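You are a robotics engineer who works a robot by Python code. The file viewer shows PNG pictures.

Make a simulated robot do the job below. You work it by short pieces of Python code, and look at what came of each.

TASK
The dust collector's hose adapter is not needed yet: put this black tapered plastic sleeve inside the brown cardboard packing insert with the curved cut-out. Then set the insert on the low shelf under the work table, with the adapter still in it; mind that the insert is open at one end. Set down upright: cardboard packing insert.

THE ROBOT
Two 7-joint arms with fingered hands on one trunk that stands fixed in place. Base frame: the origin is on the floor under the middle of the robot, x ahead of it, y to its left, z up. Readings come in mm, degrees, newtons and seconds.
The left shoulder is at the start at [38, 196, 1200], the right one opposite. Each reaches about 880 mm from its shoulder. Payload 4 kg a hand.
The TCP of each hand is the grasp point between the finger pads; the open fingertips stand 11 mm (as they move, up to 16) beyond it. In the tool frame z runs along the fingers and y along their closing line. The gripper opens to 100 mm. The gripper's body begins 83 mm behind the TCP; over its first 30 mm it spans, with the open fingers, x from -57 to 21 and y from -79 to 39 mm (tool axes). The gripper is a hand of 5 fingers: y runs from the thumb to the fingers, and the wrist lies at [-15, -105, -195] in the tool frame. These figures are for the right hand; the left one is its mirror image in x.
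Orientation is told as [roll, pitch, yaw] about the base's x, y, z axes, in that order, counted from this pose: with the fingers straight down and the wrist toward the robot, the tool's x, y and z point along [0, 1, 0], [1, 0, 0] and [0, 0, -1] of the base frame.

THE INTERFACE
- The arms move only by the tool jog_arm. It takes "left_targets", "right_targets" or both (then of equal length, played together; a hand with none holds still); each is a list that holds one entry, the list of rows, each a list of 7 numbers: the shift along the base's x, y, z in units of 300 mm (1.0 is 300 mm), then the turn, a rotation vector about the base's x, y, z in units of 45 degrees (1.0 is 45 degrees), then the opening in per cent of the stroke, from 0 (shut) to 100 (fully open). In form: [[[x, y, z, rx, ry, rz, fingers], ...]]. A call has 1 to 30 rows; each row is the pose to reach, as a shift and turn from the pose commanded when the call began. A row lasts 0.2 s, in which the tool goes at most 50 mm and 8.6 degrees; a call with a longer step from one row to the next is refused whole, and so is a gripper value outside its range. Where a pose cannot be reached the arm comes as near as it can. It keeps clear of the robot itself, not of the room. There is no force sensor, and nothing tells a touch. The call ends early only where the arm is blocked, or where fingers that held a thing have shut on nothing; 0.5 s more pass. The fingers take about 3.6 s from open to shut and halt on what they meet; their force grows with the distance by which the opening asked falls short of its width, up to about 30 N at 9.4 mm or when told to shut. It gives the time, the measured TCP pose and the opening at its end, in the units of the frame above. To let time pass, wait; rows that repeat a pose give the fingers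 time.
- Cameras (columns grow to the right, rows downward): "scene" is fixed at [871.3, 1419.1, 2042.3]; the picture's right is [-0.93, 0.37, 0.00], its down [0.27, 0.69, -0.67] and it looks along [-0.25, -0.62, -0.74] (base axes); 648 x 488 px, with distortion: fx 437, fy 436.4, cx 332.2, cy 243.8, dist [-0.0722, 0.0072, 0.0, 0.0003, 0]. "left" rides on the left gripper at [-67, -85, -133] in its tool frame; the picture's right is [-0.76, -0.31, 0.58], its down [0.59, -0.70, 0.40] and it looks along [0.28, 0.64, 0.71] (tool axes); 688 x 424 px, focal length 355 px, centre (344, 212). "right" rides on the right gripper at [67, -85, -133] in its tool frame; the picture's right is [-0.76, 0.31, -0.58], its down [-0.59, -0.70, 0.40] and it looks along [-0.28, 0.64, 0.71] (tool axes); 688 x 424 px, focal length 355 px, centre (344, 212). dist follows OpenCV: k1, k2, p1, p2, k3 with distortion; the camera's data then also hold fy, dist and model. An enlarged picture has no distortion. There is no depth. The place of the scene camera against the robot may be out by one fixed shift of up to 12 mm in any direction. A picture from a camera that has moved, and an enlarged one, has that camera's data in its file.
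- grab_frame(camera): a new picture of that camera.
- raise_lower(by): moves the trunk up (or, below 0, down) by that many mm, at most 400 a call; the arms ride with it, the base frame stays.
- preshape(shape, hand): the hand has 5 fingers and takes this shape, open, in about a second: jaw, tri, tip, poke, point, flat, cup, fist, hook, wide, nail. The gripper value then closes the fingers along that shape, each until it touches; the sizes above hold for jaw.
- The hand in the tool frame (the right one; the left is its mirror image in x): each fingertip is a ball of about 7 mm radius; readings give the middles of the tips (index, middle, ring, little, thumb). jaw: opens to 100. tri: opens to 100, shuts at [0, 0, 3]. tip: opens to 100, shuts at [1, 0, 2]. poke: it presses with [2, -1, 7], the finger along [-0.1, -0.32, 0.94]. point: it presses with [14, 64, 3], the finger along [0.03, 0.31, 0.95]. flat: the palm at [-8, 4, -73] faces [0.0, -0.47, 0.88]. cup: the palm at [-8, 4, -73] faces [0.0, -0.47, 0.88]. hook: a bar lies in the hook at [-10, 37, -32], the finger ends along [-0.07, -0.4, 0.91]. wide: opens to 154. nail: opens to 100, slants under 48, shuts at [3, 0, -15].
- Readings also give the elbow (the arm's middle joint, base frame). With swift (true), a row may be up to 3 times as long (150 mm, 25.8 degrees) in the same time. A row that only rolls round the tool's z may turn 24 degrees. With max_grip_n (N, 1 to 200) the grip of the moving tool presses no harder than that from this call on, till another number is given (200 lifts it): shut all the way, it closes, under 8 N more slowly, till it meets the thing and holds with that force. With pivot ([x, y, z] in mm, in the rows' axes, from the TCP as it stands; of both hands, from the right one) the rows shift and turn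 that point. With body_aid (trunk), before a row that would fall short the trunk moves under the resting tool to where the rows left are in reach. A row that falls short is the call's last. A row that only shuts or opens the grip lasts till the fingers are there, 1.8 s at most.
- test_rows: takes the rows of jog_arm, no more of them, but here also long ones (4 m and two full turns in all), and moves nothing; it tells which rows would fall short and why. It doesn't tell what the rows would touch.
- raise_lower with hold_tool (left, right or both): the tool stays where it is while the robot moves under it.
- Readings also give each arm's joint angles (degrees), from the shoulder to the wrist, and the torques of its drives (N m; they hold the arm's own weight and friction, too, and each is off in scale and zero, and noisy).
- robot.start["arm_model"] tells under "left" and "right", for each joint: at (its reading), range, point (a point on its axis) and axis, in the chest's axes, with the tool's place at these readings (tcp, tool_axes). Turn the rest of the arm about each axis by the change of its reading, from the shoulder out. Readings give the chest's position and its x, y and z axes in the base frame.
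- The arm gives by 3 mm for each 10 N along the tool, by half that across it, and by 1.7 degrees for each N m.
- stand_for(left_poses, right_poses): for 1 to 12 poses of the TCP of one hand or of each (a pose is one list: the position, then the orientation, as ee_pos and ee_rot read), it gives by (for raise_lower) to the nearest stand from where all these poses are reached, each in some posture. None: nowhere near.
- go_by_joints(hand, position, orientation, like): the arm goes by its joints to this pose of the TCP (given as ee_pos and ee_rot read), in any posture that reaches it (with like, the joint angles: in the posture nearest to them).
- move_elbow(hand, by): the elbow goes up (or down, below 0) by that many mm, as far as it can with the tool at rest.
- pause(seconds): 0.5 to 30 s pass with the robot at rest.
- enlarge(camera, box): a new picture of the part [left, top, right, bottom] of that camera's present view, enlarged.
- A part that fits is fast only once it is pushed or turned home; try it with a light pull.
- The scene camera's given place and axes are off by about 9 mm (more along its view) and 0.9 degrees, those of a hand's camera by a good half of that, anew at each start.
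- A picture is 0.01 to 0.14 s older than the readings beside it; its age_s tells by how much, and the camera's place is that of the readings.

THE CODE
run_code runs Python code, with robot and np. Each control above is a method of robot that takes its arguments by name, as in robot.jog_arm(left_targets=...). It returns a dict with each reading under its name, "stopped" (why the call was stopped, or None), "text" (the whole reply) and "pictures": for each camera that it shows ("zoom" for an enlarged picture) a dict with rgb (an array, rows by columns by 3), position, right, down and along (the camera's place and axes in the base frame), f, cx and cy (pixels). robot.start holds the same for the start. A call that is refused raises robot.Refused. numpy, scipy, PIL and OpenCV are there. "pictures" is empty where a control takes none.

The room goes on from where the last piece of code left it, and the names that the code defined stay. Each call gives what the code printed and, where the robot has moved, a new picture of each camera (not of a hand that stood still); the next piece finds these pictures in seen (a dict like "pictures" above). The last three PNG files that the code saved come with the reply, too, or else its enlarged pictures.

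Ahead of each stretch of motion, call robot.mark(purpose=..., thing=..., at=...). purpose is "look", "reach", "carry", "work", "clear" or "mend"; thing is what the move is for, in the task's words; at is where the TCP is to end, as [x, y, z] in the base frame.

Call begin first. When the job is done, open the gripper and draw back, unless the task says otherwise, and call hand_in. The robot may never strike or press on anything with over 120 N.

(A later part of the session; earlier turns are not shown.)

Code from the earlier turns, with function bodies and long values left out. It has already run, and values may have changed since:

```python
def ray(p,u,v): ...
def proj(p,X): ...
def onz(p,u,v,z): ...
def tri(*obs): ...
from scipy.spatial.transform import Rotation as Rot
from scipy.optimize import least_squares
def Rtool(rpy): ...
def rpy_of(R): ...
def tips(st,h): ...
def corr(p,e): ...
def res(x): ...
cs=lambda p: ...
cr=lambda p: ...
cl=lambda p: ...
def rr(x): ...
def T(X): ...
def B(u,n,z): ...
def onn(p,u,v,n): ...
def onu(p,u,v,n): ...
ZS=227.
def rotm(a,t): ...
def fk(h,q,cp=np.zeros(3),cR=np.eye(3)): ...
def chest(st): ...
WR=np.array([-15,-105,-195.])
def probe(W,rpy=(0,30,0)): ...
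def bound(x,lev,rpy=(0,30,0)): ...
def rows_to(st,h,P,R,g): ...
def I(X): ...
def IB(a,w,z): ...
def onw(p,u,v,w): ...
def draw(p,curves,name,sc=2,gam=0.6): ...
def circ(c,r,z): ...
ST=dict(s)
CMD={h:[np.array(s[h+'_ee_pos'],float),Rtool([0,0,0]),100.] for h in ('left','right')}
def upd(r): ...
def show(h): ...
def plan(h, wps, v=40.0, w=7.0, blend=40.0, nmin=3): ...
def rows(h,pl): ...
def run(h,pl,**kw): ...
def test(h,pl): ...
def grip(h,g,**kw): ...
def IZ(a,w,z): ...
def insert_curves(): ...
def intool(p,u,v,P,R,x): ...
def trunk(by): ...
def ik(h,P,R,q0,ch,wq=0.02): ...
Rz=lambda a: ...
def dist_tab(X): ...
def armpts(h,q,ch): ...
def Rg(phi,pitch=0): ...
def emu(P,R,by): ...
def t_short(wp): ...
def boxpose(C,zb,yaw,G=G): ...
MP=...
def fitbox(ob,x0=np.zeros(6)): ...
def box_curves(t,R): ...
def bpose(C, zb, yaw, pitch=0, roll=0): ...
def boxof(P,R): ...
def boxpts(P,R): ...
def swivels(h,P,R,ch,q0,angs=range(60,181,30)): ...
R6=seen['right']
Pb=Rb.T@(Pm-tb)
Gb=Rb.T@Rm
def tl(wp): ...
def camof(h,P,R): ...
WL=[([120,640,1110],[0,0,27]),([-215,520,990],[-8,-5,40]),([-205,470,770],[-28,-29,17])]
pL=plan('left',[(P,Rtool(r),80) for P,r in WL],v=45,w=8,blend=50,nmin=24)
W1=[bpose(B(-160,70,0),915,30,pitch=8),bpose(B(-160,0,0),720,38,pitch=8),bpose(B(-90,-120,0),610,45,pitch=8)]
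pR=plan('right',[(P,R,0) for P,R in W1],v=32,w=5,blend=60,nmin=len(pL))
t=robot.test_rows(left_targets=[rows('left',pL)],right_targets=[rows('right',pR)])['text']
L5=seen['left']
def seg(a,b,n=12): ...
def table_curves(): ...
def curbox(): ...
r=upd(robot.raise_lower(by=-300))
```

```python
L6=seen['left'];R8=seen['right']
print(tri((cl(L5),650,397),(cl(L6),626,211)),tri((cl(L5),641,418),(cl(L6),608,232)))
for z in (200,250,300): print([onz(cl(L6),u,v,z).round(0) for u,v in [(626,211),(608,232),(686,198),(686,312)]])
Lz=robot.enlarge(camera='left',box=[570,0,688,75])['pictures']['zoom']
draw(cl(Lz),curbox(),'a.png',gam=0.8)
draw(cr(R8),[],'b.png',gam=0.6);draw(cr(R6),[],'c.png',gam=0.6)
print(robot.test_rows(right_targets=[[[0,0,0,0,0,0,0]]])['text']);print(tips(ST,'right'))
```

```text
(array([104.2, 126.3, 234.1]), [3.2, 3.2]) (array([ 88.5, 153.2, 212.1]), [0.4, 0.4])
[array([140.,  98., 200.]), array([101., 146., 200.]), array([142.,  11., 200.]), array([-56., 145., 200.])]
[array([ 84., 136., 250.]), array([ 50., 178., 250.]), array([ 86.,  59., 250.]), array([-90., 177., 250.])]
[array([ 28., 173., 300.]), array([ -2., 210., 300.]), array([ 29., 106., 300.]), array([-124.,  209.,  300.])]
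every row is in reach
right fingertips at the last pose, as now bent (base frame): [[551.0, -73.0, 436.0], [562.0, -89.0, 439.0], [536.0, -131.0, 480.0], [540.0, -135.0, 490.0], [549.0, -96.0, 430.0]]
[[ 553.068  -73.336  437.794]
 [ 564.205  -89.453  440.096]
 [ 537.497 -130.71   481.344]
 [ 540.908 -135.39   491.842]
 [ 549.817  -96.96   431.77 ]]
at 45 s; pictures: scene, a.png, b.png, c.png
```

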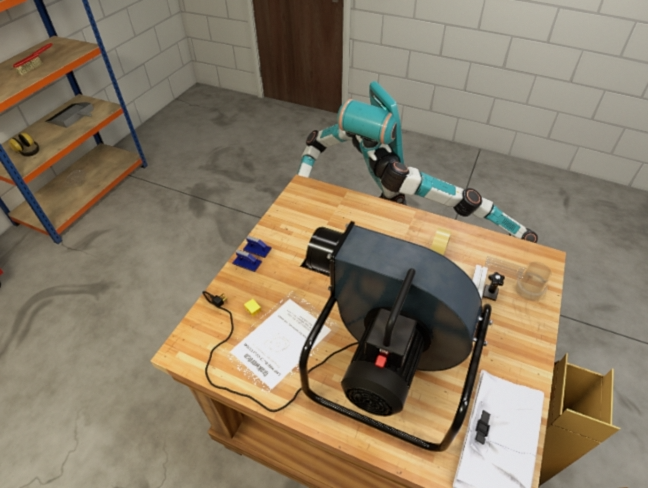

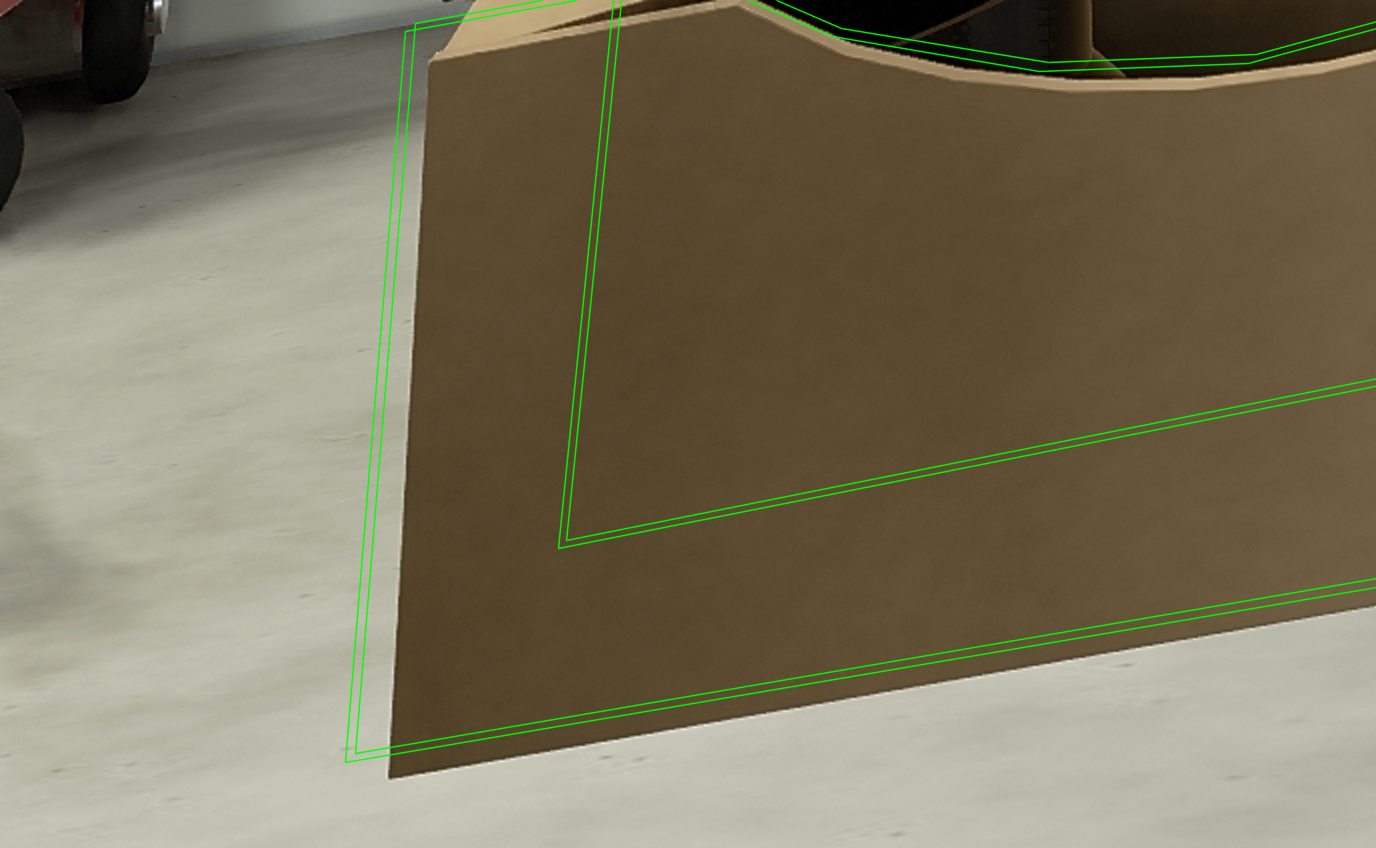

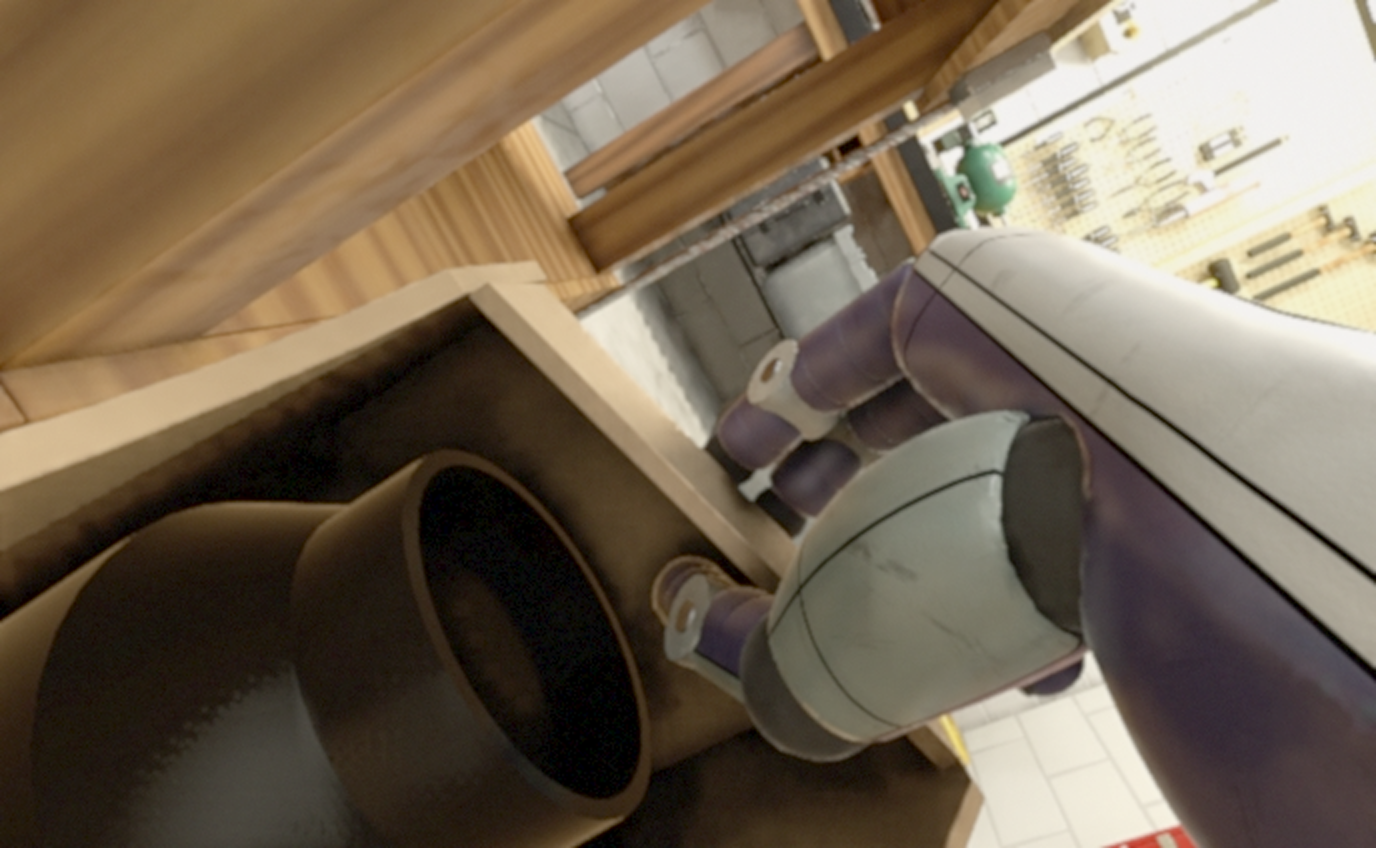

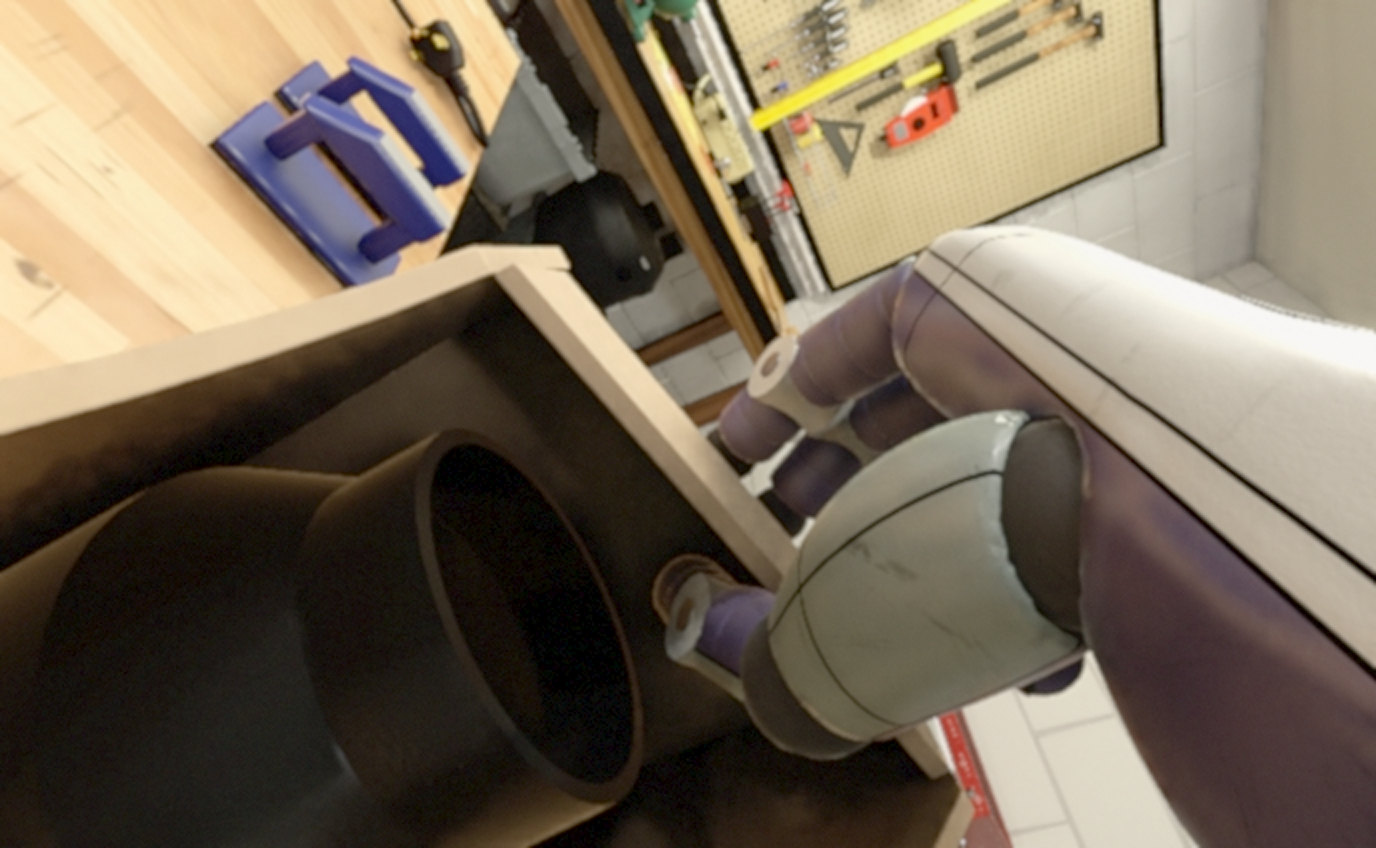

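```python
Gb6,Pb6=Gb.copy(),Pb.copy()
ct=cr(camof('right',np.zeros(3),np.eye(3)))
FE=[((162,57,122.5),(497,275)),((162,61.8,124),(467,243)),((204.5,61.8,129),(560,247)),((162,-57,150),(950,770)),((157,-62,151),(973,796))]
def regrip(px):
    X=[]
    for m,(u,v) in FE:
        x=Gb6.T@(np.array(m)-Pb6);o,d=ray(ct,u/2,v/2);X.append(o+d*((x-o)@d))
    X=np.array(X);piv=np.array([0,0,1.])
    def f(x):
        Y=(X-piv)@Rot.from_rotvec(x[:3]).as_matrix().T+piv+x[3:]
        return np.r_[(proj(ct,Y)-np.array(px)/2).ravel(),x[3:]/1.0]
    so=least_squares(f,np.zeros(6));D=Rot.from_rotvec(so.x[:3]).as_matrix()
    print('turn in box axes',np.degrees(Gb6@so.x[:3]),so.x[3:],so.fun.round(1))
    Rt=D@Gb6.T;tt=D@(-Gb6.T@Pb6-piv)+piv+so.x[3:]
    return Rt.T,-Rt.T@tt
Gb,Pb=regrip([(470,294),(443,270),(538,262),(957,762),(982,790)])
t_,R_=boxof(np.array(ST['right_ee_pos']),Rtool(ST['right_ee_rot']));print('box rpy',Rot.from_matrix(R_).as_euler('xyz',degrees=True),'wrist',Pb+Gb@WR)
CMD['right']=[np.array(ST['right_ee_pos'])+[-1.5,0.4,-1.5],CMD['right'][1],0]
for u,n,yaw in ((275,162,45),(275,158,45),(285,160,45),(268,158,45)):
    PF,RF=bpose(B(u,n,0),ZS,yaw)
    swivels('right',PF,RF,chest(ST),np.array([60,-20,-110,50,-50,-40,100.]),angs=(90,120,150))
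    W2=[bpose(B(-10,-135,0),300,45,pitch=8,roll=-3),bpose(B(195,-115,0),275,45,pitch=6,roll=-3),bpose(B(u,-10,0),262,45,pitch=4,roll=-3),bpose(B(u,n,0),245,yaw,pitch=1,roll=-2),(PF,RF)]
    print(u,n,t_short(W2))
```

```text
turn in box axes [-3.511 -0.124  0.211] [-0.619 -0.946  0.552] [ 1.1  1.5 -1.5 -1.5  0.7 -0.1  0.2  0.6 -0.2 -0.9 -0.6 -0.9  0.6]
box rpy [-3.741  7.9   45.132] wrist [  3.773 -36.5   219.037]
  D 649 wrist [239.  54. 446.]
    90 [  61.  -26. -132.   34.  -49.  -38.  120.] 0.1 elbow [ 118. -145.  664.] clear [222. 159.  80. 204.]
    120 [  53.  -22. -107.   34.  -71.  -30.  112.] 0.1 elbow [ 121. -170.  639.] clear [255. 193.  87. 204.]
    150 [ 44. -22. -81.  34. -98. -21. 110.] 0.1 elbow [ 141. -193.  622.] clear [281. 220.  96. 204.]
275 162 every row is in reach
  D 646 wrist [239.  50. 446.]
    90 [  61.  -25. -132.   36.  -48.  -39.  119.] 0.1 elbow [ 112. -145.  664.] clear [222. 160.  80. 204.]
    120 [  53.  -21. -107.   36.  -70.  -31.  110.] 0.1 elbow [ 116. -173.  637.] clear [258. 196.  88. 204.]
    150 [ 43. -20. -81.  36. -95. -21. 107.] 0.1 elbow [ 137. -198.  618.] clear [287. 224.  98. 204.]
275 158 every row is in reach
  D 649 wrist [249.  52. 446.]
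    90 [  60.  -27. -133.   34.  -48.  -39.  120.] 0.1 elbow [ 125. -145.  664.] clear [222. 159.  87. 204.]
    120 [  52.  -23. -108.   34.  -70.  -31.  111.] 0.1 elbow [ 127. -170.  640.] clear [255. 193.  95. 204.]
    150 [ 43. -22. -82.  34. -96. -22. 109.] 0.1 elbow [ 147. -193.  622.] clear [281. 220. 105. 204.]
285 160 every row is in reach
  D 645 wrist [232.  50. 446.]
    90 [  62.  -24. -131.   37.  -49.  -39.  119.] 0.1 elbow [ 106. -146.  664.] clear [223. 160.  74. 204.]
    120 [  53.  -20. -106.   37.  -70.  -30.  110.] 0.1 elbow [ 110. -174.  636.] clear [260. 198.  82. 204.]
    150 [ 43. -19. -81.  37. -96. -21. 107.] 0.1 elbow [ 133. -200.  616.] clear [289. 225.  92. 204.]
268 158 every row is in reach
at 45 s; pictures: scene
```

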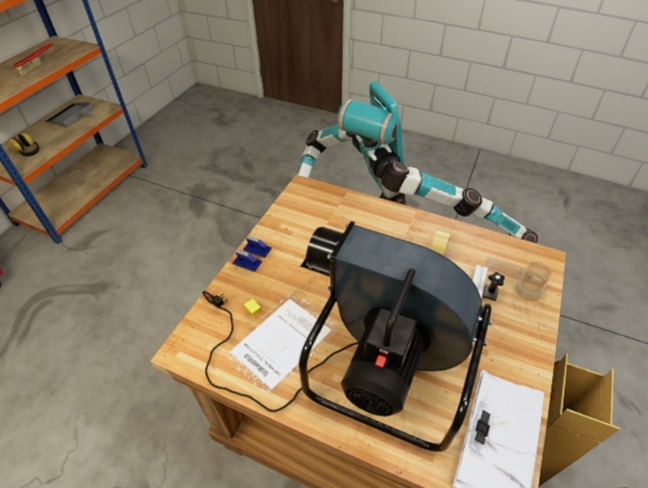

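```python
U,N=274,163
PF,RF=bpose(B(U,N,0),ZS,45,roll=-1)
W2=[bpose(B(-20,-140,0),305,45,pitch=8,roll=-3.7),bpose(B(205,-120,0),278,45,pitch=6,roll=-3.5),bpose(B(U,-10,0),264,45,pitch=4,roll=-3),bpose(B(U,N,0),243,45,pitch=1,roll=-1.5)]
pl=plan('right',[(P,R,0) for P,R in W2],v=30,w=5,blend=40)
print([int(dist_tab(boxpts(P,R)).min()) for P,R,g in pl]);print([int(dist_tab(P+R@np.array([0,35,-40])).min()) for P,R,g in pl]);print([int(np.linalg.norm(boxpts(P,R)[:,:2],axis=1).min()) for P,R,g in pl])
robot.mark(purpose='carry',thing='cardboard packing insert',at=PF.round().tolist())
if test('right',pl):
    r=run('right',pl)
    print(T(ST['right_elbow']),dist_tab(armpts('right',ST['right_joint angles'],chest(ST))))
    Lz=robot.enlarge(camera='left',box=[360,0,620,190])['pictures']['zoom']
    draw(cl(Lz),curbox()+table_curves()[3:],'a.png',gam=0.7)
    R9=robot.grab_frame(camera='right')['pictures']['right'];draw(cr(R9),[],'b.png',gam=0.6)
```

```text
[80, 71, 65, 66, 66, 64, 61, 58, 55, 53, 48, 40, 40, 43, 40, 37, 33, 29, 26, 22, 19, 16, 16]
[124, 110, 90, 74, 63, 60, 58, 57, 56, 68, 85, 100, 113, 127, 142, 153, 158, 159, 164, 174, 187, 192, 191]
[387, 369, 340, 312, 284, 257, 231, 206, 182, 160, 142, 137, 146, 164, 185, 210, 237, 265, 294, 324, 353, 370, 377]
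23 rows: every row is in reach
right fingertips at the last pose, as now bent (base frame): [[481.0, 377.0, 372.0], [491.0, 361.0, 374.0], [463.0, 315.0, 408.0], [466.0, 310.0, 419.0], [479.0, 355.0, 364.0]]
t 51.2 stopped None
  right_ee_pos [480.0, 359.9, 369.0]
  right_ee_rot [-23.2, -32.2, 69.6]
  right_width 14.8
  right_fingertips [[6.7, 16.1, 2.7], [-10.8, 7.0, 2.5], [-23.1, -18.9, -54.9], [-31.7, -17.3, -63.1], [0.1, -7.5, 0.6]]
  right_joint angles [46.3, -18.5, -86.2, 43.4, -72.9, -22.8, 89.1]
  right_joint torques [11.93, -15.37, 1.15, 7.26, -0.38, -0.48, 0.01]
  right_elbow [262.8, -60.3, 620.9]
  chest [98.8, -0.9, 906.6] [0.3304, 0.0002, 0.9438] cmd [480.503 360.193 368.317] [-23.215 -32.408  69.436]
[ 120.137 -195.515  620.9  ] [283.45  210.199  93.595 225.559]
at 51 s; pictures: scene, right, a.png, b.png
```

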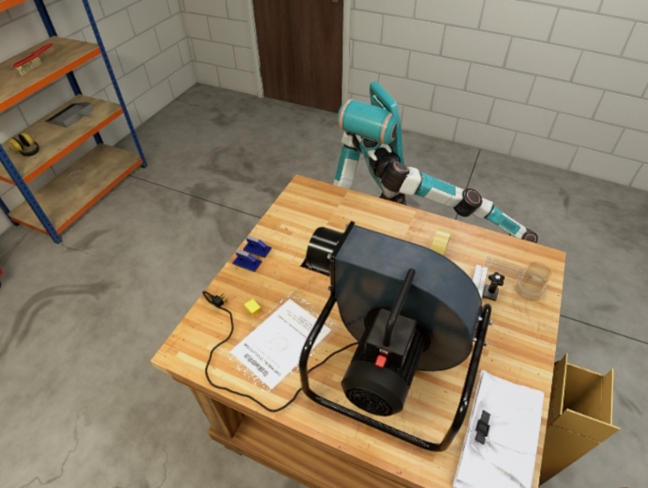

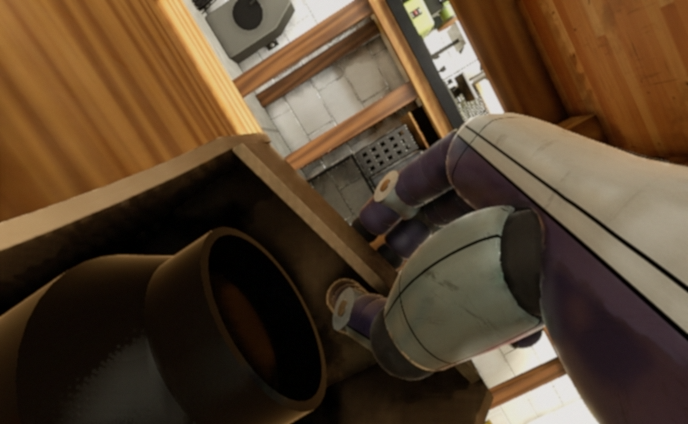

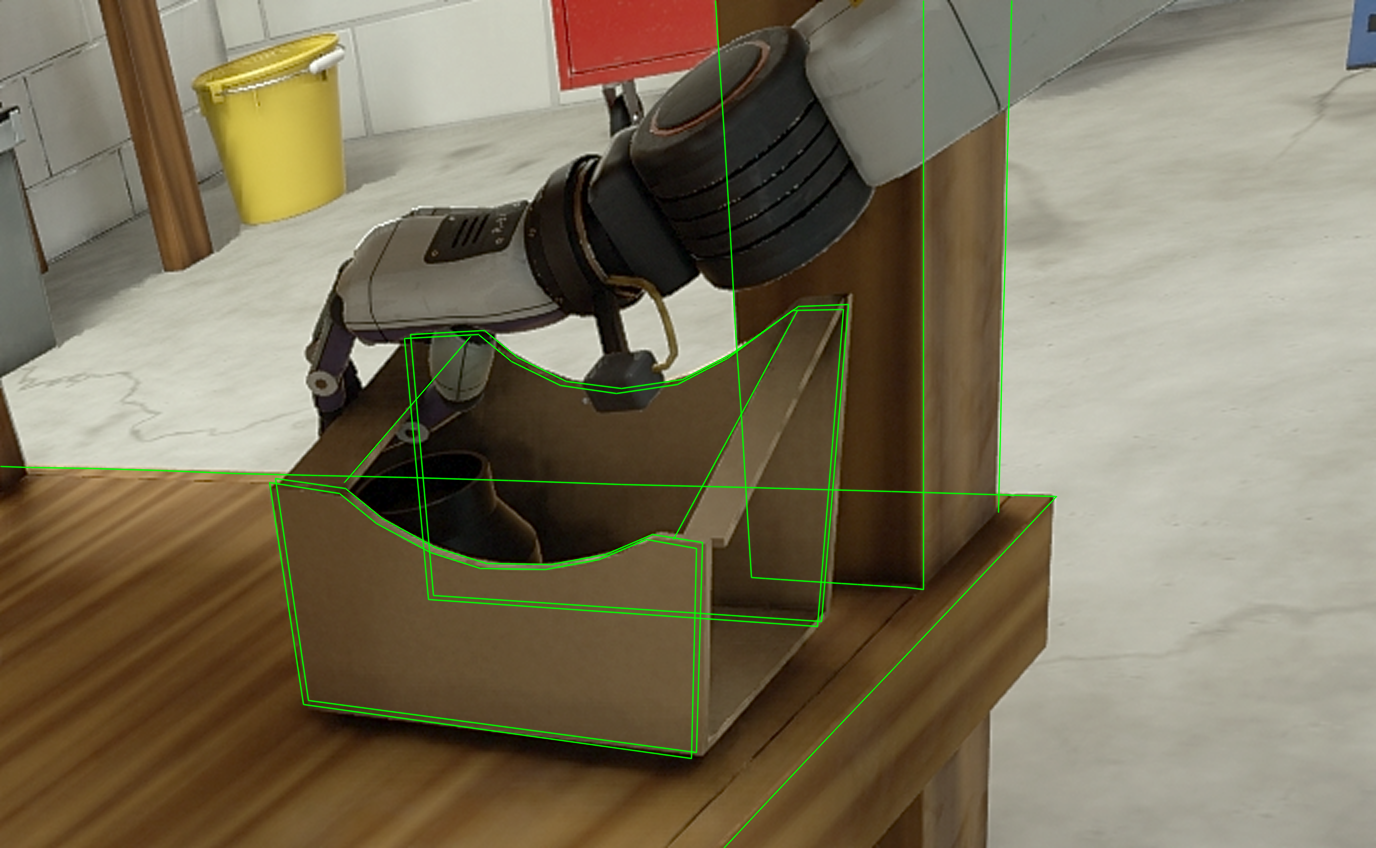

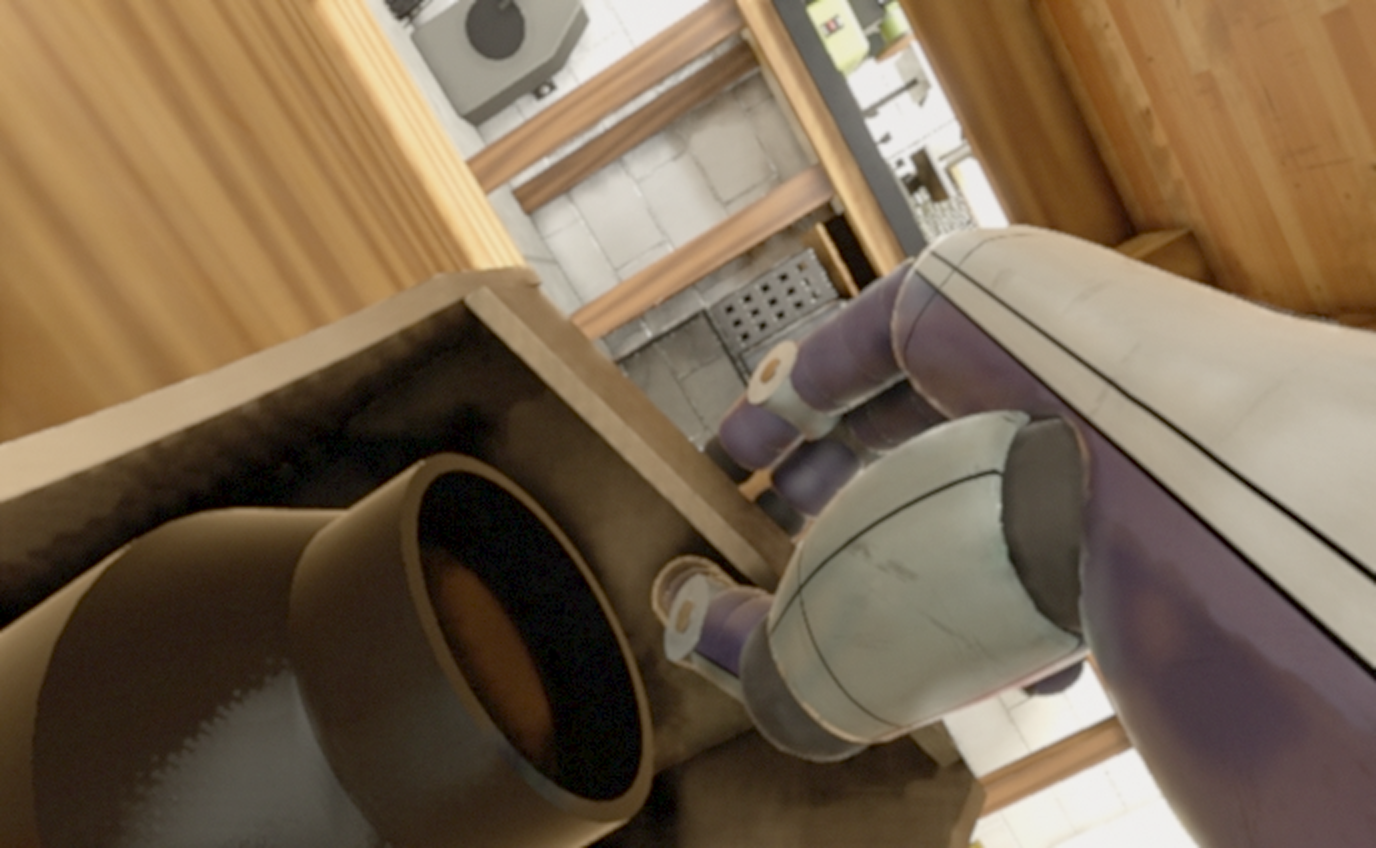

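```python
Gb,Pb=regrip([(466,298),(439,275),(534,267),(958,761),(984,788)])
PF,RF=bpose(B(U,N+3,0),ZS-1,45,roll=0,pitch=-0.3)
pl=plan('right',[(PF,RF,0)],v=6,w=3)
if test('right',pl):
    r=run('right',pl)
    Lz=robot.enlarge(camera='left',box=[380,20,560,180])['pictures']['zoom']
    draw(cl(Lz),curbox(),'a.png',gam=0.6)
    R10=robot.grab_frame(camera='right')['pictures']['right'];draw(cr(R10),[],'b.png',gam=0.6)
for u,v in ((307,415),(314,391),(331,327),(341,307)): print(intool(ct,u,v,np.zeros(3),np.eye(3),9))
```

```text
turn in box axes [-4.216  0.164 -0.125] [-0.88  -1.3    0.888] [ 1.1  1.6 -1.6 -1.6  0.8 -0.3  0.4  0.4 -0.4 -0.8 -0.9 -1.3  0.9]
6 rows: every row is in reach
right fingertips at the last pose, as now bent (base frame): [[483.0, 375.0, 355.0], [494.0, 359.0, 356.0], [466.0, 312.0, 389.0], [469.0, 305.0, 399.0], [481.0, 353.0, 346.0]]
t 52.8 stopped None
  right_ee_pos [482.1, 358.5, 354.0]
  right_ee_rot [-21.5, -34.8, 68.8]
  right_width 14.9
  right_fingertips [[6.7, 16.1, 2.7], [-10.8, 7.0, 2.5], [-23.1, -18.9, -54.9], [-31.7, -17.3, -63.1], [-1.5, -6.7, 0.8]]
  right_joint angles [47.9, -20.9, -91.9, 35.1, -86.3, -25.0, 111.3]
  right_joint torques [9.26, -12.78, 0.13, 4.21, -0.18, -0.05, 0.0]
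  right_elbow [266.2, -48.4, 630.3]
  chest [98.5, -1.3, 906.7] [0.3299, -0.0002, 0.944] cmd [482.66  358.328 350.491] [-21.581 -34.766  68.848]
[  9.  -61.5 -20.4]
[  9.  -54.2 -19.6]
[  9.  -30.7 -15.5]
[  9.  -22.7 -17.7]
at 53 s; pictures: scene, right, a.png, b.png
```

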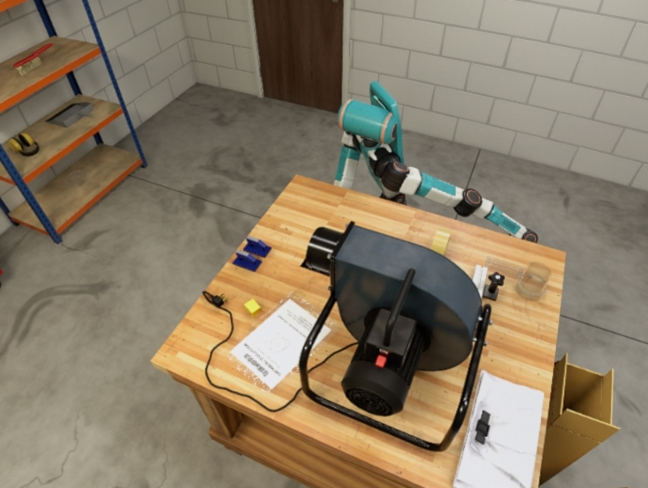

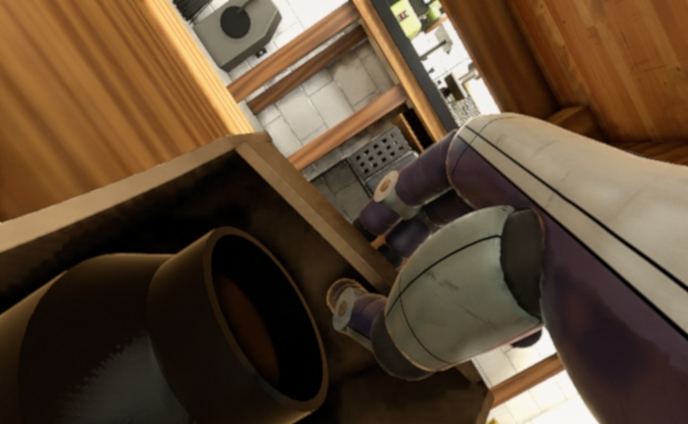

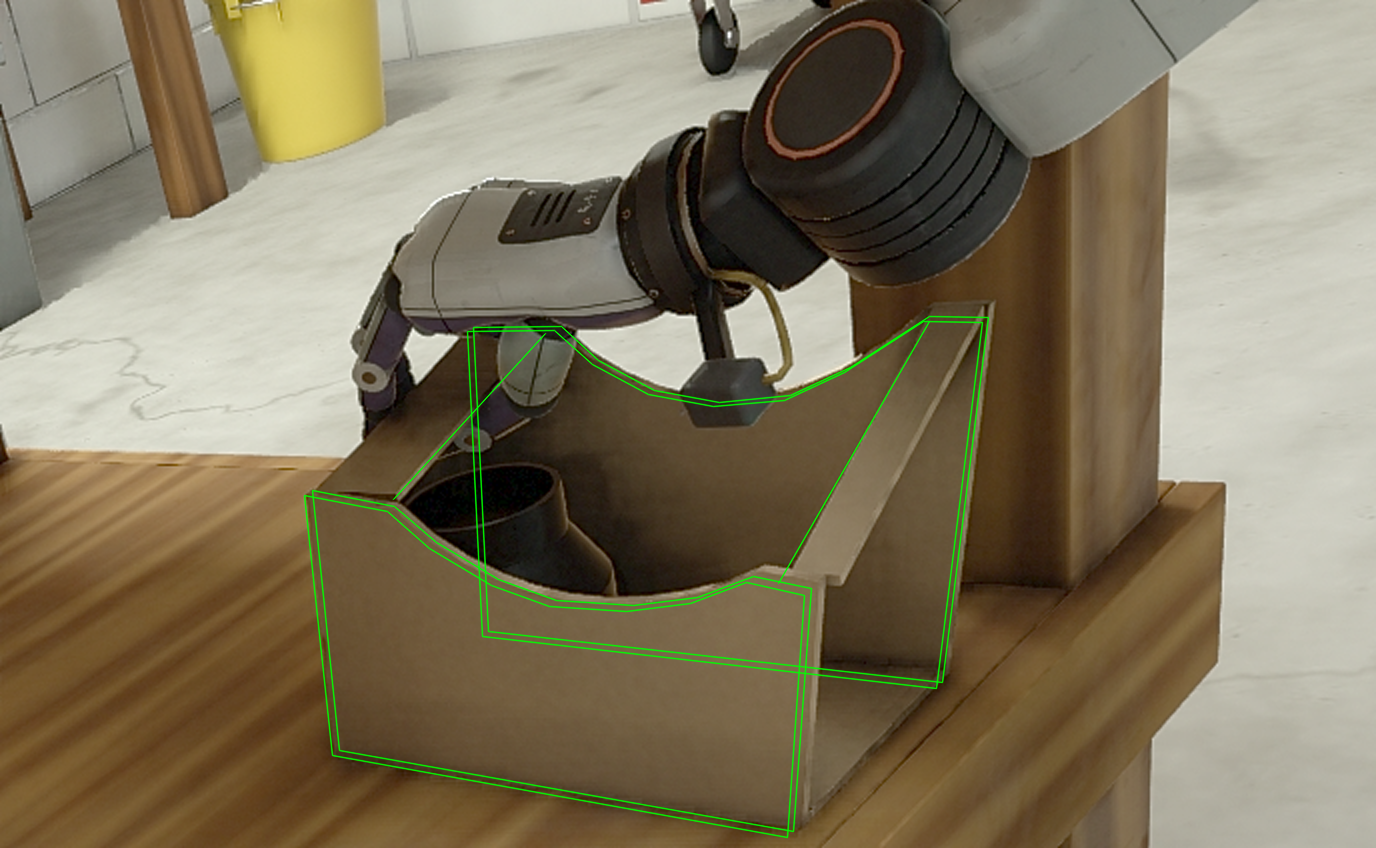

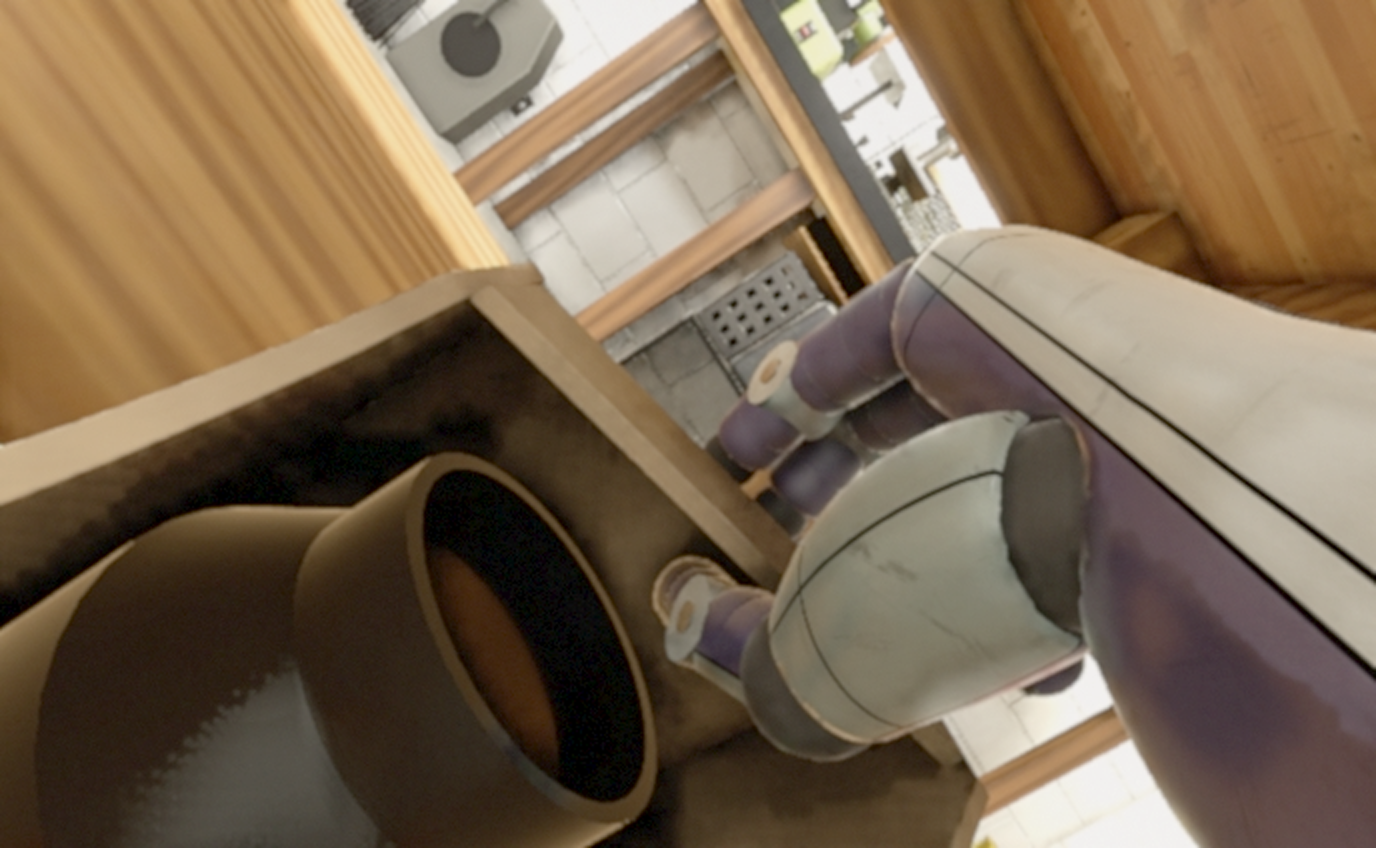

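```python
from scipy.optimize import minimize
Gb,Pb=regrip([(469,296),(443,273),(536,264),(961,761),(988,787)])
cb=dict(ct);cb['position']=Pb+Gb@ct['position']
for k in ('right','down','along'): cb[k]=Gb@ct[k]
rim=[(446,452),(500,470),(570,545),(625,635),(657,740),(640,805),(604,824),(560,812),(510,775),(455,690),(418,590),(407,520),(418,470)]
q=least_squares(lambda x:[np.linalg.norm(onz(cb,u/2,v/2,x[2])[:2]-x[:2])-34 for u,v in rim],[160,0,104]);print('adapter rim in box',q.x,np.round(q.fun,1));AC=q.x
print(Gb,Pb,'tips',Pb+np.array(ST['right_fingertips'])@Gb.T)
def two_link(a,b,l1,l2,sg):
    d=np.linalg.norm(b-a);d=min(d,l1+l2-1e-6);e=(b-a)/np.linalg.norm(b-a);x=(l1*l1-l2*l2+d*d)/2/d;return a+e*x+sg*np.array([-e[1],e[0]])*np.sqrt(l1*l1-x*x)
def hand(g):
    y=7.3+.507*g
    tip=np.array([-y,np.interp(y,[7,16,40,58],[1,1,3,3])]);ip=np.array([np.interp(y,[7.5,15.8,44,58],[-22.5,-30.5,-53.5,-61]),np.interp(y,[7.5,44,58],[-15,-17,-18.5])])
    m=two_link(np.array([-31,-90.]),ip,45,34,1)
    th=[np.r_[0,p,r] for p,r in ((tip,7),(ip,8),(m,10),(np.array([-31,-90.]),14))]
    out=[np.linspace(a,b,8) for a,b in zip(th,th[1:])];TH=np.concatenate(out);out=[]
    for x,ymin in ((8,16),(-10,7)):
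        yy=max(y-.5,ymin);t=np.array([yy,3.]);pip=two_link(np.array([29,-77.]),t,43,45,-1)
        f=[np.r_[x,t,7],np.r_[x,pip,8.5],np.r_[x,29,-77,9]];out+=[np.linspace(a,b,10) for a,b in zip(f,f[1:])]
    FI=np.concatenate(out)
    zt=np.interp(g,[0,60,100],[-55,-47,-41]);TU=np.concatenate([np.linspace([-23,-18,zt,7],[-26,20,-37,8.5],8),np.linspace([-32,-17,zt-8,7],[-43,15,-45,8],8),[[67,-98,-151,22],[-15,-105,-195,50]]])
    return TH,FI,TU
def sdbox(X):
    s_,w,z=X.T;top=139-0.2*w
    def b(*d): d=np.stack(d,1);return np.linalg.norm(np.maximum(d,0),axis=1)+np.minimum(d.max(1),0)
    so=223.4-0.143*z
    flap=b(np.maximum(162-s_,s_-so),abs(w)-62,(abs(z-top+2.2)-2.3)*.98)
    end=b((abs(s_-so+2.2)-2.3)*.99,abs(w)-62,z-top)
    far=b(abs(s_-100)-122,abs(w+59.5)-2.3,z-np.interp(s_,[0,31,56,87,116,141,157],[151,132,121,118,123,136,151]))
    near=b(abs(s_-100)-122,abs(w-59.5)-2.3,z-np.interp(s_,[7,30,57,91,117,144,162,204],[105,95,89,88,95,109,124,129]))
    strip=b(abs(s_+11)-10,abs(w)-62,abs(z-(125-0.42*w))-2.5)
    ad=b(np.hypot(s_-AC[0],w-AC[1])-34,z-max(AC[2],103.5))
    return np.stack([flap,end,far,near,strip,ad],1)
def clear(g,d,R=None):
    R=Gb if R is None else R
    return [(sdbox(Pb+d+H[:,:3]@R.T)-H[:,3:]).min(0) for H in hand(g)]
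print([c.round(1) for c in clear(0,np.zeros(3))])
d=np.zeros(3)
for g in range(5,91,5):
    f=lambda x:-min(c.min() for c in clear(g,np.array([x[0],x[2],x[1]])))+0.02*x[0]+0.002*x[2]**2
    x=minimize(f,[d[0]-1,d[2]+1,d[1]-1],method='Nelder-Mead',options=dict(initial_simplex=np.array([d[0],d[2],d[1]])+np.r_[np.zeros((1,3)),-2*np.eye(3)*[1,-1,1]])).x;d=np.array([x[0],x[2],x[1]])
    print(g,d.round(1),[round(c.min(),1) for c in clear(g,d)],(Pb+d+Gb@hand(g)[0][0,:3]).round(0))
```

```text
turn in box axes [-4.033  0.373  0.324] [-0.89  -1.195  0.253] [ 1.4  1.7 -1.8 -1.7  0.7 -0.   0.5  0.1 -0.7 -0.5 -0.9 -1.2  0.3]
adapter rim in box [158.688   6.585 104.192] [ 0.3  0.3 -1.4  0.6  1.3 -1.1 -0.9 -0.1  1.1  0.4 -0.5 -0.3  0.1]
[[-0.177  0.755  0.631]
 [ 0.936  0.328 -0.129]
 [-0.305  0.568 -0.765]] [202.937 -13.41  122.877] tips [[215.61   -2.21  127.912]
 [211.715 -21.544 128.231]
 [158.106 -34.117 161.168]
 [155.662 -40.578 170.968]
 [198.649 -17.114 118.919]]
[array([ -0.4,  -3.1,  27.4,  66.1, 116.5,   8.4]), array([ -0.1,  -0.4,  29.3,  47.7, 181.7,  25.8]), array([ 8.9, 16.3, 18.8, 44.9, 24.2, 50.9])]
5 [-1.1 -0.8 -0.8] [np.float64(0.3), np.float64(0.3), np.float64(7.6)] [195. -18. 116.]
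10 [-1.1 -0.1  2.4] [np.float64(1.9), np.float64(1.9), np.float64(10.2)] [193. -18. 117.]
15 [-0.1  0.7  2.5] [np.float64(3.0), np.float64(3.0), np.float64(9.7)] [192. -18. 116.]
20 [ 0.6 -0.4  2.5] [np.float64(4.4), np.float64(4.4), np.float64(8.9)] [191. -20. 115.]
25 [ 0.4 -7.4  3.3] [np.float64(6.4), np.float64(6.4), np.float64(7.8)] [189. -28. 114.]
30 [ -0.4 -11.1   4.6] [np.float64(7.8), np.float64(7.8), np.float64(7.8)] [186. -32. 113.]
35 [ -1.8 -12.7   6.4] [np.float64(8.9), np.float64(8.9), np.float64(8.9)] [183. -35. 114.]
40 [ -3.5 -14.1   8.6] [np.float64(10.1), np.float64(10.1), np.float64(10.4)] [180. -37. 114.]
45 [ -6.9 -13.2  12.8] [np.float64(10.7), np.float64(10.7), np.float64(14.8)] [175. -37. 117.]
50 [-13.5 -11.5  17.4] [np.float64(11.2), np.float64(11.2), np.float64(21.1)] [166. -36. 120.]
55 [-97.2  10.7  33.8] [np.float64(38.5), np.float64(38.5), np.float64(70.4)] [ 81. -15. 135.]
60 [ 1.503e+40 -2.491e+21  2.150e+40] [np.float64(2.6231756040271216e+40), np.float64(2.6231756040271216e+40), np.float64(2.6231756040271216e+40)] [ 1.503e+40 -2.491e+21  2.150e+40]
65 [ 1.503e+40 -2.491e+21  2.150e+40] [np.float64(2.6231756040271216e+40), np.float64(2.6231756040271216e+40), np.float64(2.6231756040271216e+40)] [ 1.503e+40 -2.491e+21  2.150e+40]
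70 [ 1.503e+40 -2.491e+21  2.150e+40] [np.float64(2.6231756040271216e+40), np.float64(2.6231756040271216e+40), np.float64(2.6231756040271216e+40)] [ 1.503e+40 -2.491e+21  2.150e+40]
75 [ 1.503e+40 -2.491e+21  2.150e+40] [np.float64(2.6231756040271216e+40), np.float64(2.6231756040271216e+40), np.float64(2.6231756040271216e+40)] [ 1.503e+40 -2.491e+21  2.150e+40]
80 [ 1.503e+40 -2.491e+21  2.150e+40] [np.float64(2.6231756040271216e+40), np.float64(2.6231756040271216e+40), np.float64(2.6231756040271216e+40)] [ 1.503e+40 -2.491e+21  2.150e+40]
85 [ 1.503e+40 -2.491e+21  2.150e+40] [np.float64(2.6231756040271216e+40), np.float64(2.6231756040271216e+40), np.float64(2.6231756040271216e+40)] [ 1.503e+40 -2.491e+21  2.150e+40]
90 [ 1.503e+40 -2.491e+21  2.150e+40] [np.float64(2.6231756040271216e+40), np.float64(2.6231756040271216e+40), np.float64(2.6231756040271216e+40)] [ 1.503e+40 -2.491e+21  2.150e+40]
at 53 s; pictures: none, as the robot has not moved
```

```python
Pm=np.array(ST['right_ee_pos']);RF=CMD['right'][1];Rs=Rz(45)
seq=[(12,(0,-1,1.5)),(18,(0,-2,2.5)),(24,(0,-3.5,3)),(30,(0,-5,3.5)),(36,(0,-6.5,4.5)),(42,(0,-8,6)),(48,(-1,-9,7.5)),(54,(-2,-10,9)),(58,(-3,-11,11)),(58,(-4,-11,13))]
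for g,d in seq: print(g,d,[round(min(c.min() for c in clear(max(g-l,0),np.array(d))),1) for l in (0,6,12)])
pl=[(Pm+Rs@np.array(d),RF,g) for g,d in seq]
robot.mark(purpose='clear',thing='cardboard packing insert',at=B(215,-40,480).round().tolist())
if test('right',pl):
    r=run('right',pl)
    Lz=robot.enlarge(camera='left',box=[380,20,560,180])['pictures']['zoom']
    BOXC=box_curves(*boxof(Pm,RF))
    draw(cl(Lz),BOXC,'a.png',gam=0.6)
    print('tips in box',((tips(ST,'right')-boxof(Pm,RF)[0])@boxof(Pm,RF)[1]).round(1))
```

```text
12 (0, -1, 1.5) [np.float64(1.8), np.float64(-0.8), np.float64(-3.3)]
18 (0, -2, 2.5) [np.float64(3.0), np.float64(1.6), np.float64(-0.9)]
24 (0, -3.5, 3) [np.float64(4.9), np.float64(3.1), np.float64(1.5)]
30 (0, -5, 3.5) [np.float64(4.2), np.float64(5.6), np.float64(3.2)]
36 (0, -6.5, 4.5) [np.float64(4.1), np.float64(5.6), np.float64(5.1)]
42 (0, -8, 6) [np.float64(4.8), np.float64(6.1), np.float64(5.9)]
48 (-1, -9, 7.5) [np.float64(5.0), np.float64(6.2), np.float64(7.4)]
54 (-2, -10, 9) [np.float64(5.5), np.float64(6.5), np.float64(7.7)]
58 (-3, -11, 11) [np.float64(6.7), np.float64(7.6), np.float64(8.7)]
58 (-4, -11, 13) [np.float64(7.6), np.float64(8.6), np.float64(8.8)]
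10 rows: every row is in reach
right fingertips at the last pose, as now bent (base frame): [[488.0, 365.0, 372.0], [498.0, 349.0, 372.0], [470.0, 301.0, 405.0], [474.0, 295.0, 415.0], [486.0, 342.0, 363.0]]
t 55.3 stopped None
  right_ee_pos [487.4, 347.0, 367.4]
  right_ee_rot [-21.5, -34.7, 68.8]
  right_width 59.7
  right_fingertips [[9.0, 41.3, 2.9], [-8.6, 36.2, 4.1], [-24.6, -17.2, -41.1], [-33.1, -15.0, -48.8], [-0.9, -37.1, 2.8]]
  right_joint angles [47.2, -15.9, -87.1, 44.9, -78.9, -22.9, 98.6]
  right_joint torques [11.23, -13.55, 0.81, 5.26, -0.45, -0.66, -0.01]
  right_elbow [271.4, -74.9, 615.9]
  chest [98.8, -1.0, 906.6] [0.3303, 0.0003, 0.9439] cmd [487.05  347.893 367.   ] [-21.581 -34.766  68.848]
tips in box [[229.9  -3.6 154.8]
 [230.  -21.9 156.3]
 [164.  -48.6 165.5]
 [162.3 -54.8 175.2]
 [172.4 -38.6 113.4]]
at 55 s; pictures: scene, right, a.png
```

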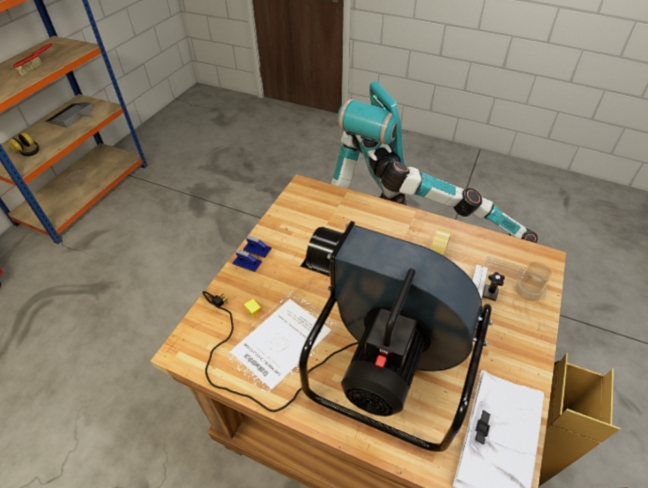

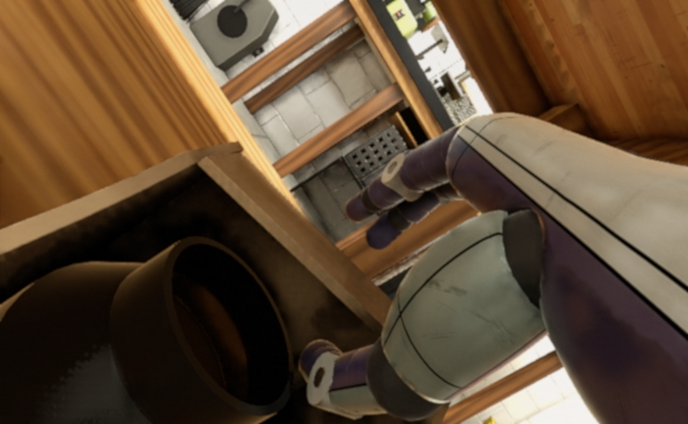

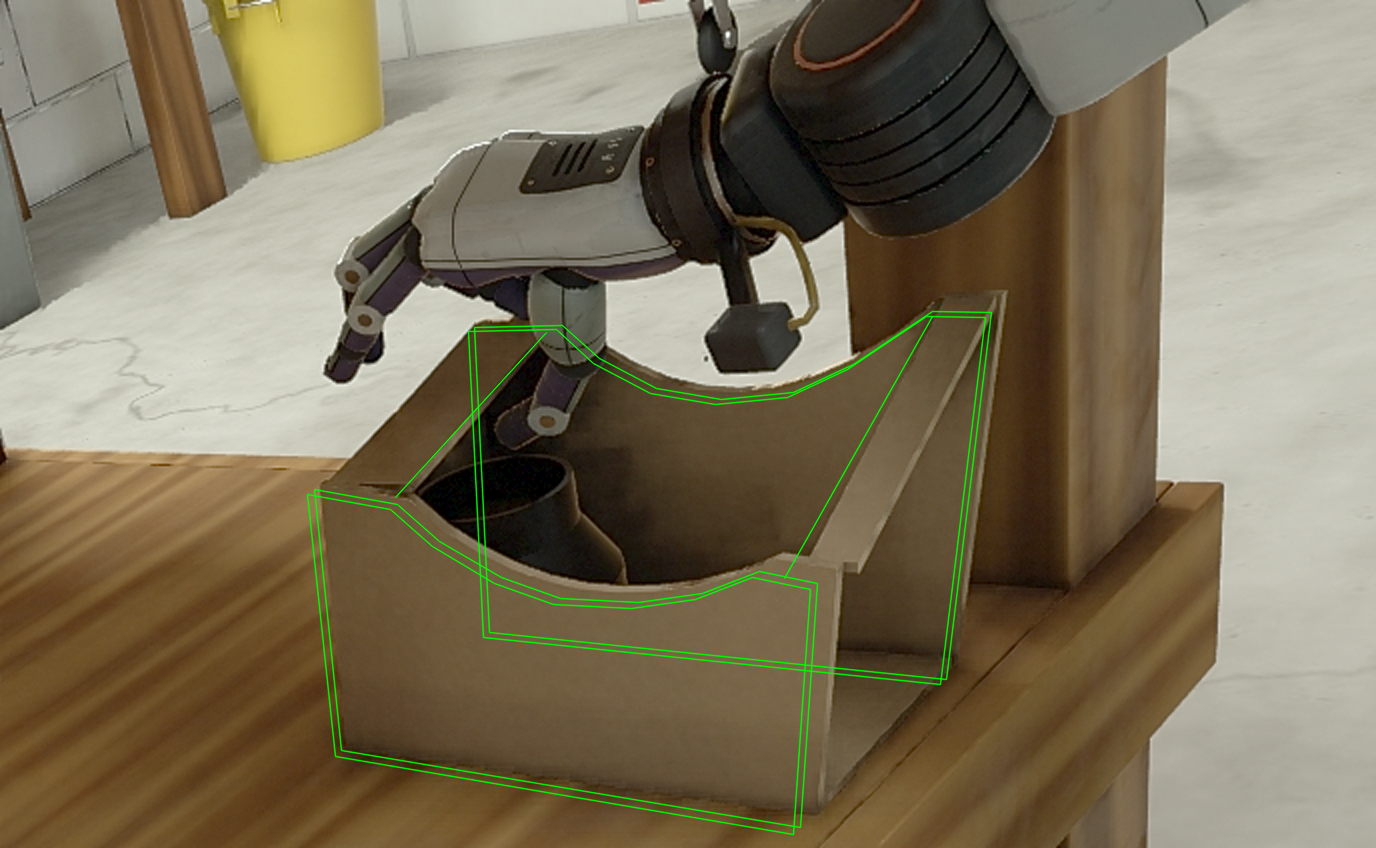

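```python
R11=seen['right'];b=cl(Lz)
# effective 3D points of the right-camera features in the box frame
XF=[]
for m,(u,v) in FE:
    x=Gb6.T@(np.array(m)-Pb6);o,d=ray(ct,u/2,v/2);XF.append(Pb6+Gb6@(o+d*((x-o)@d)))
for i,x in enumerate(XF): MP['f%d'%i]=tuple(x)
draw(cr(R11),[],'b.png',gam=0.6)
print([T(onz(b,u/2,v/2,ZS)).round(0) for u,v in [(347,745),(819,813),(953,662)]])
t0,R0b=boxof(Pm,RF);print([T(t0+R0b@np.array(MP[k])).round(0) for k in ('B0','D0','C0')])
tb,Rb=fitbox([(b,'B',320/2,485/2),(b,'B0',347/2,745/2),(b,'D0',819/2,813/2),(b,'D',836/2,569/2),(b,'C',1006/2,291/2),(b,'A',476/2,323/2),(cr(R11),'f0',198,164),(cr(R11),'f2',238,142),(cr(R11),'f1',183,153)])
print(Rot.from_matrix(Rb).as_euler('xyz',degrees=True),[T(tb+Rb@np.array(MP[k])).round(0) for k in ('A0','B0','D0','C0')])
print('tips in box',((tips(ST,'right')-tb)@Rb).round(1))
```

```text
[array([321., 282., 227.]), array([313.,  54., 227.]), array([191.,  60., 227.])]
[array([337., 276., 231.]), array([335.,  52., 231.]), array([212.,  53., 231.])]
box s,w,z,roll,pitch,yaw [ -44.4  139.5 -642.4 -180.6  179.9 -163.1] res [ 1.  3.  1.  2.  1.  0.  1.  1. -2.  1.  1. -1.  2.  1.  0. -1.  0. -2.]
[-0.637  0.124 47.512] [array([205., 279., 231.]), array([328., 274., 230.]), array([318.,  50., 230.]), array([195.,  56., 232.])]
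tips in box [[229.5   2.6 155.6]
 [228.8 -15.7 156.9]
 [161.9 -40.1 165.5]
 [160.  -46.4 175.1]
 [170.9 -29.7 113.6]]
at 55 s; pictures: b.png
```

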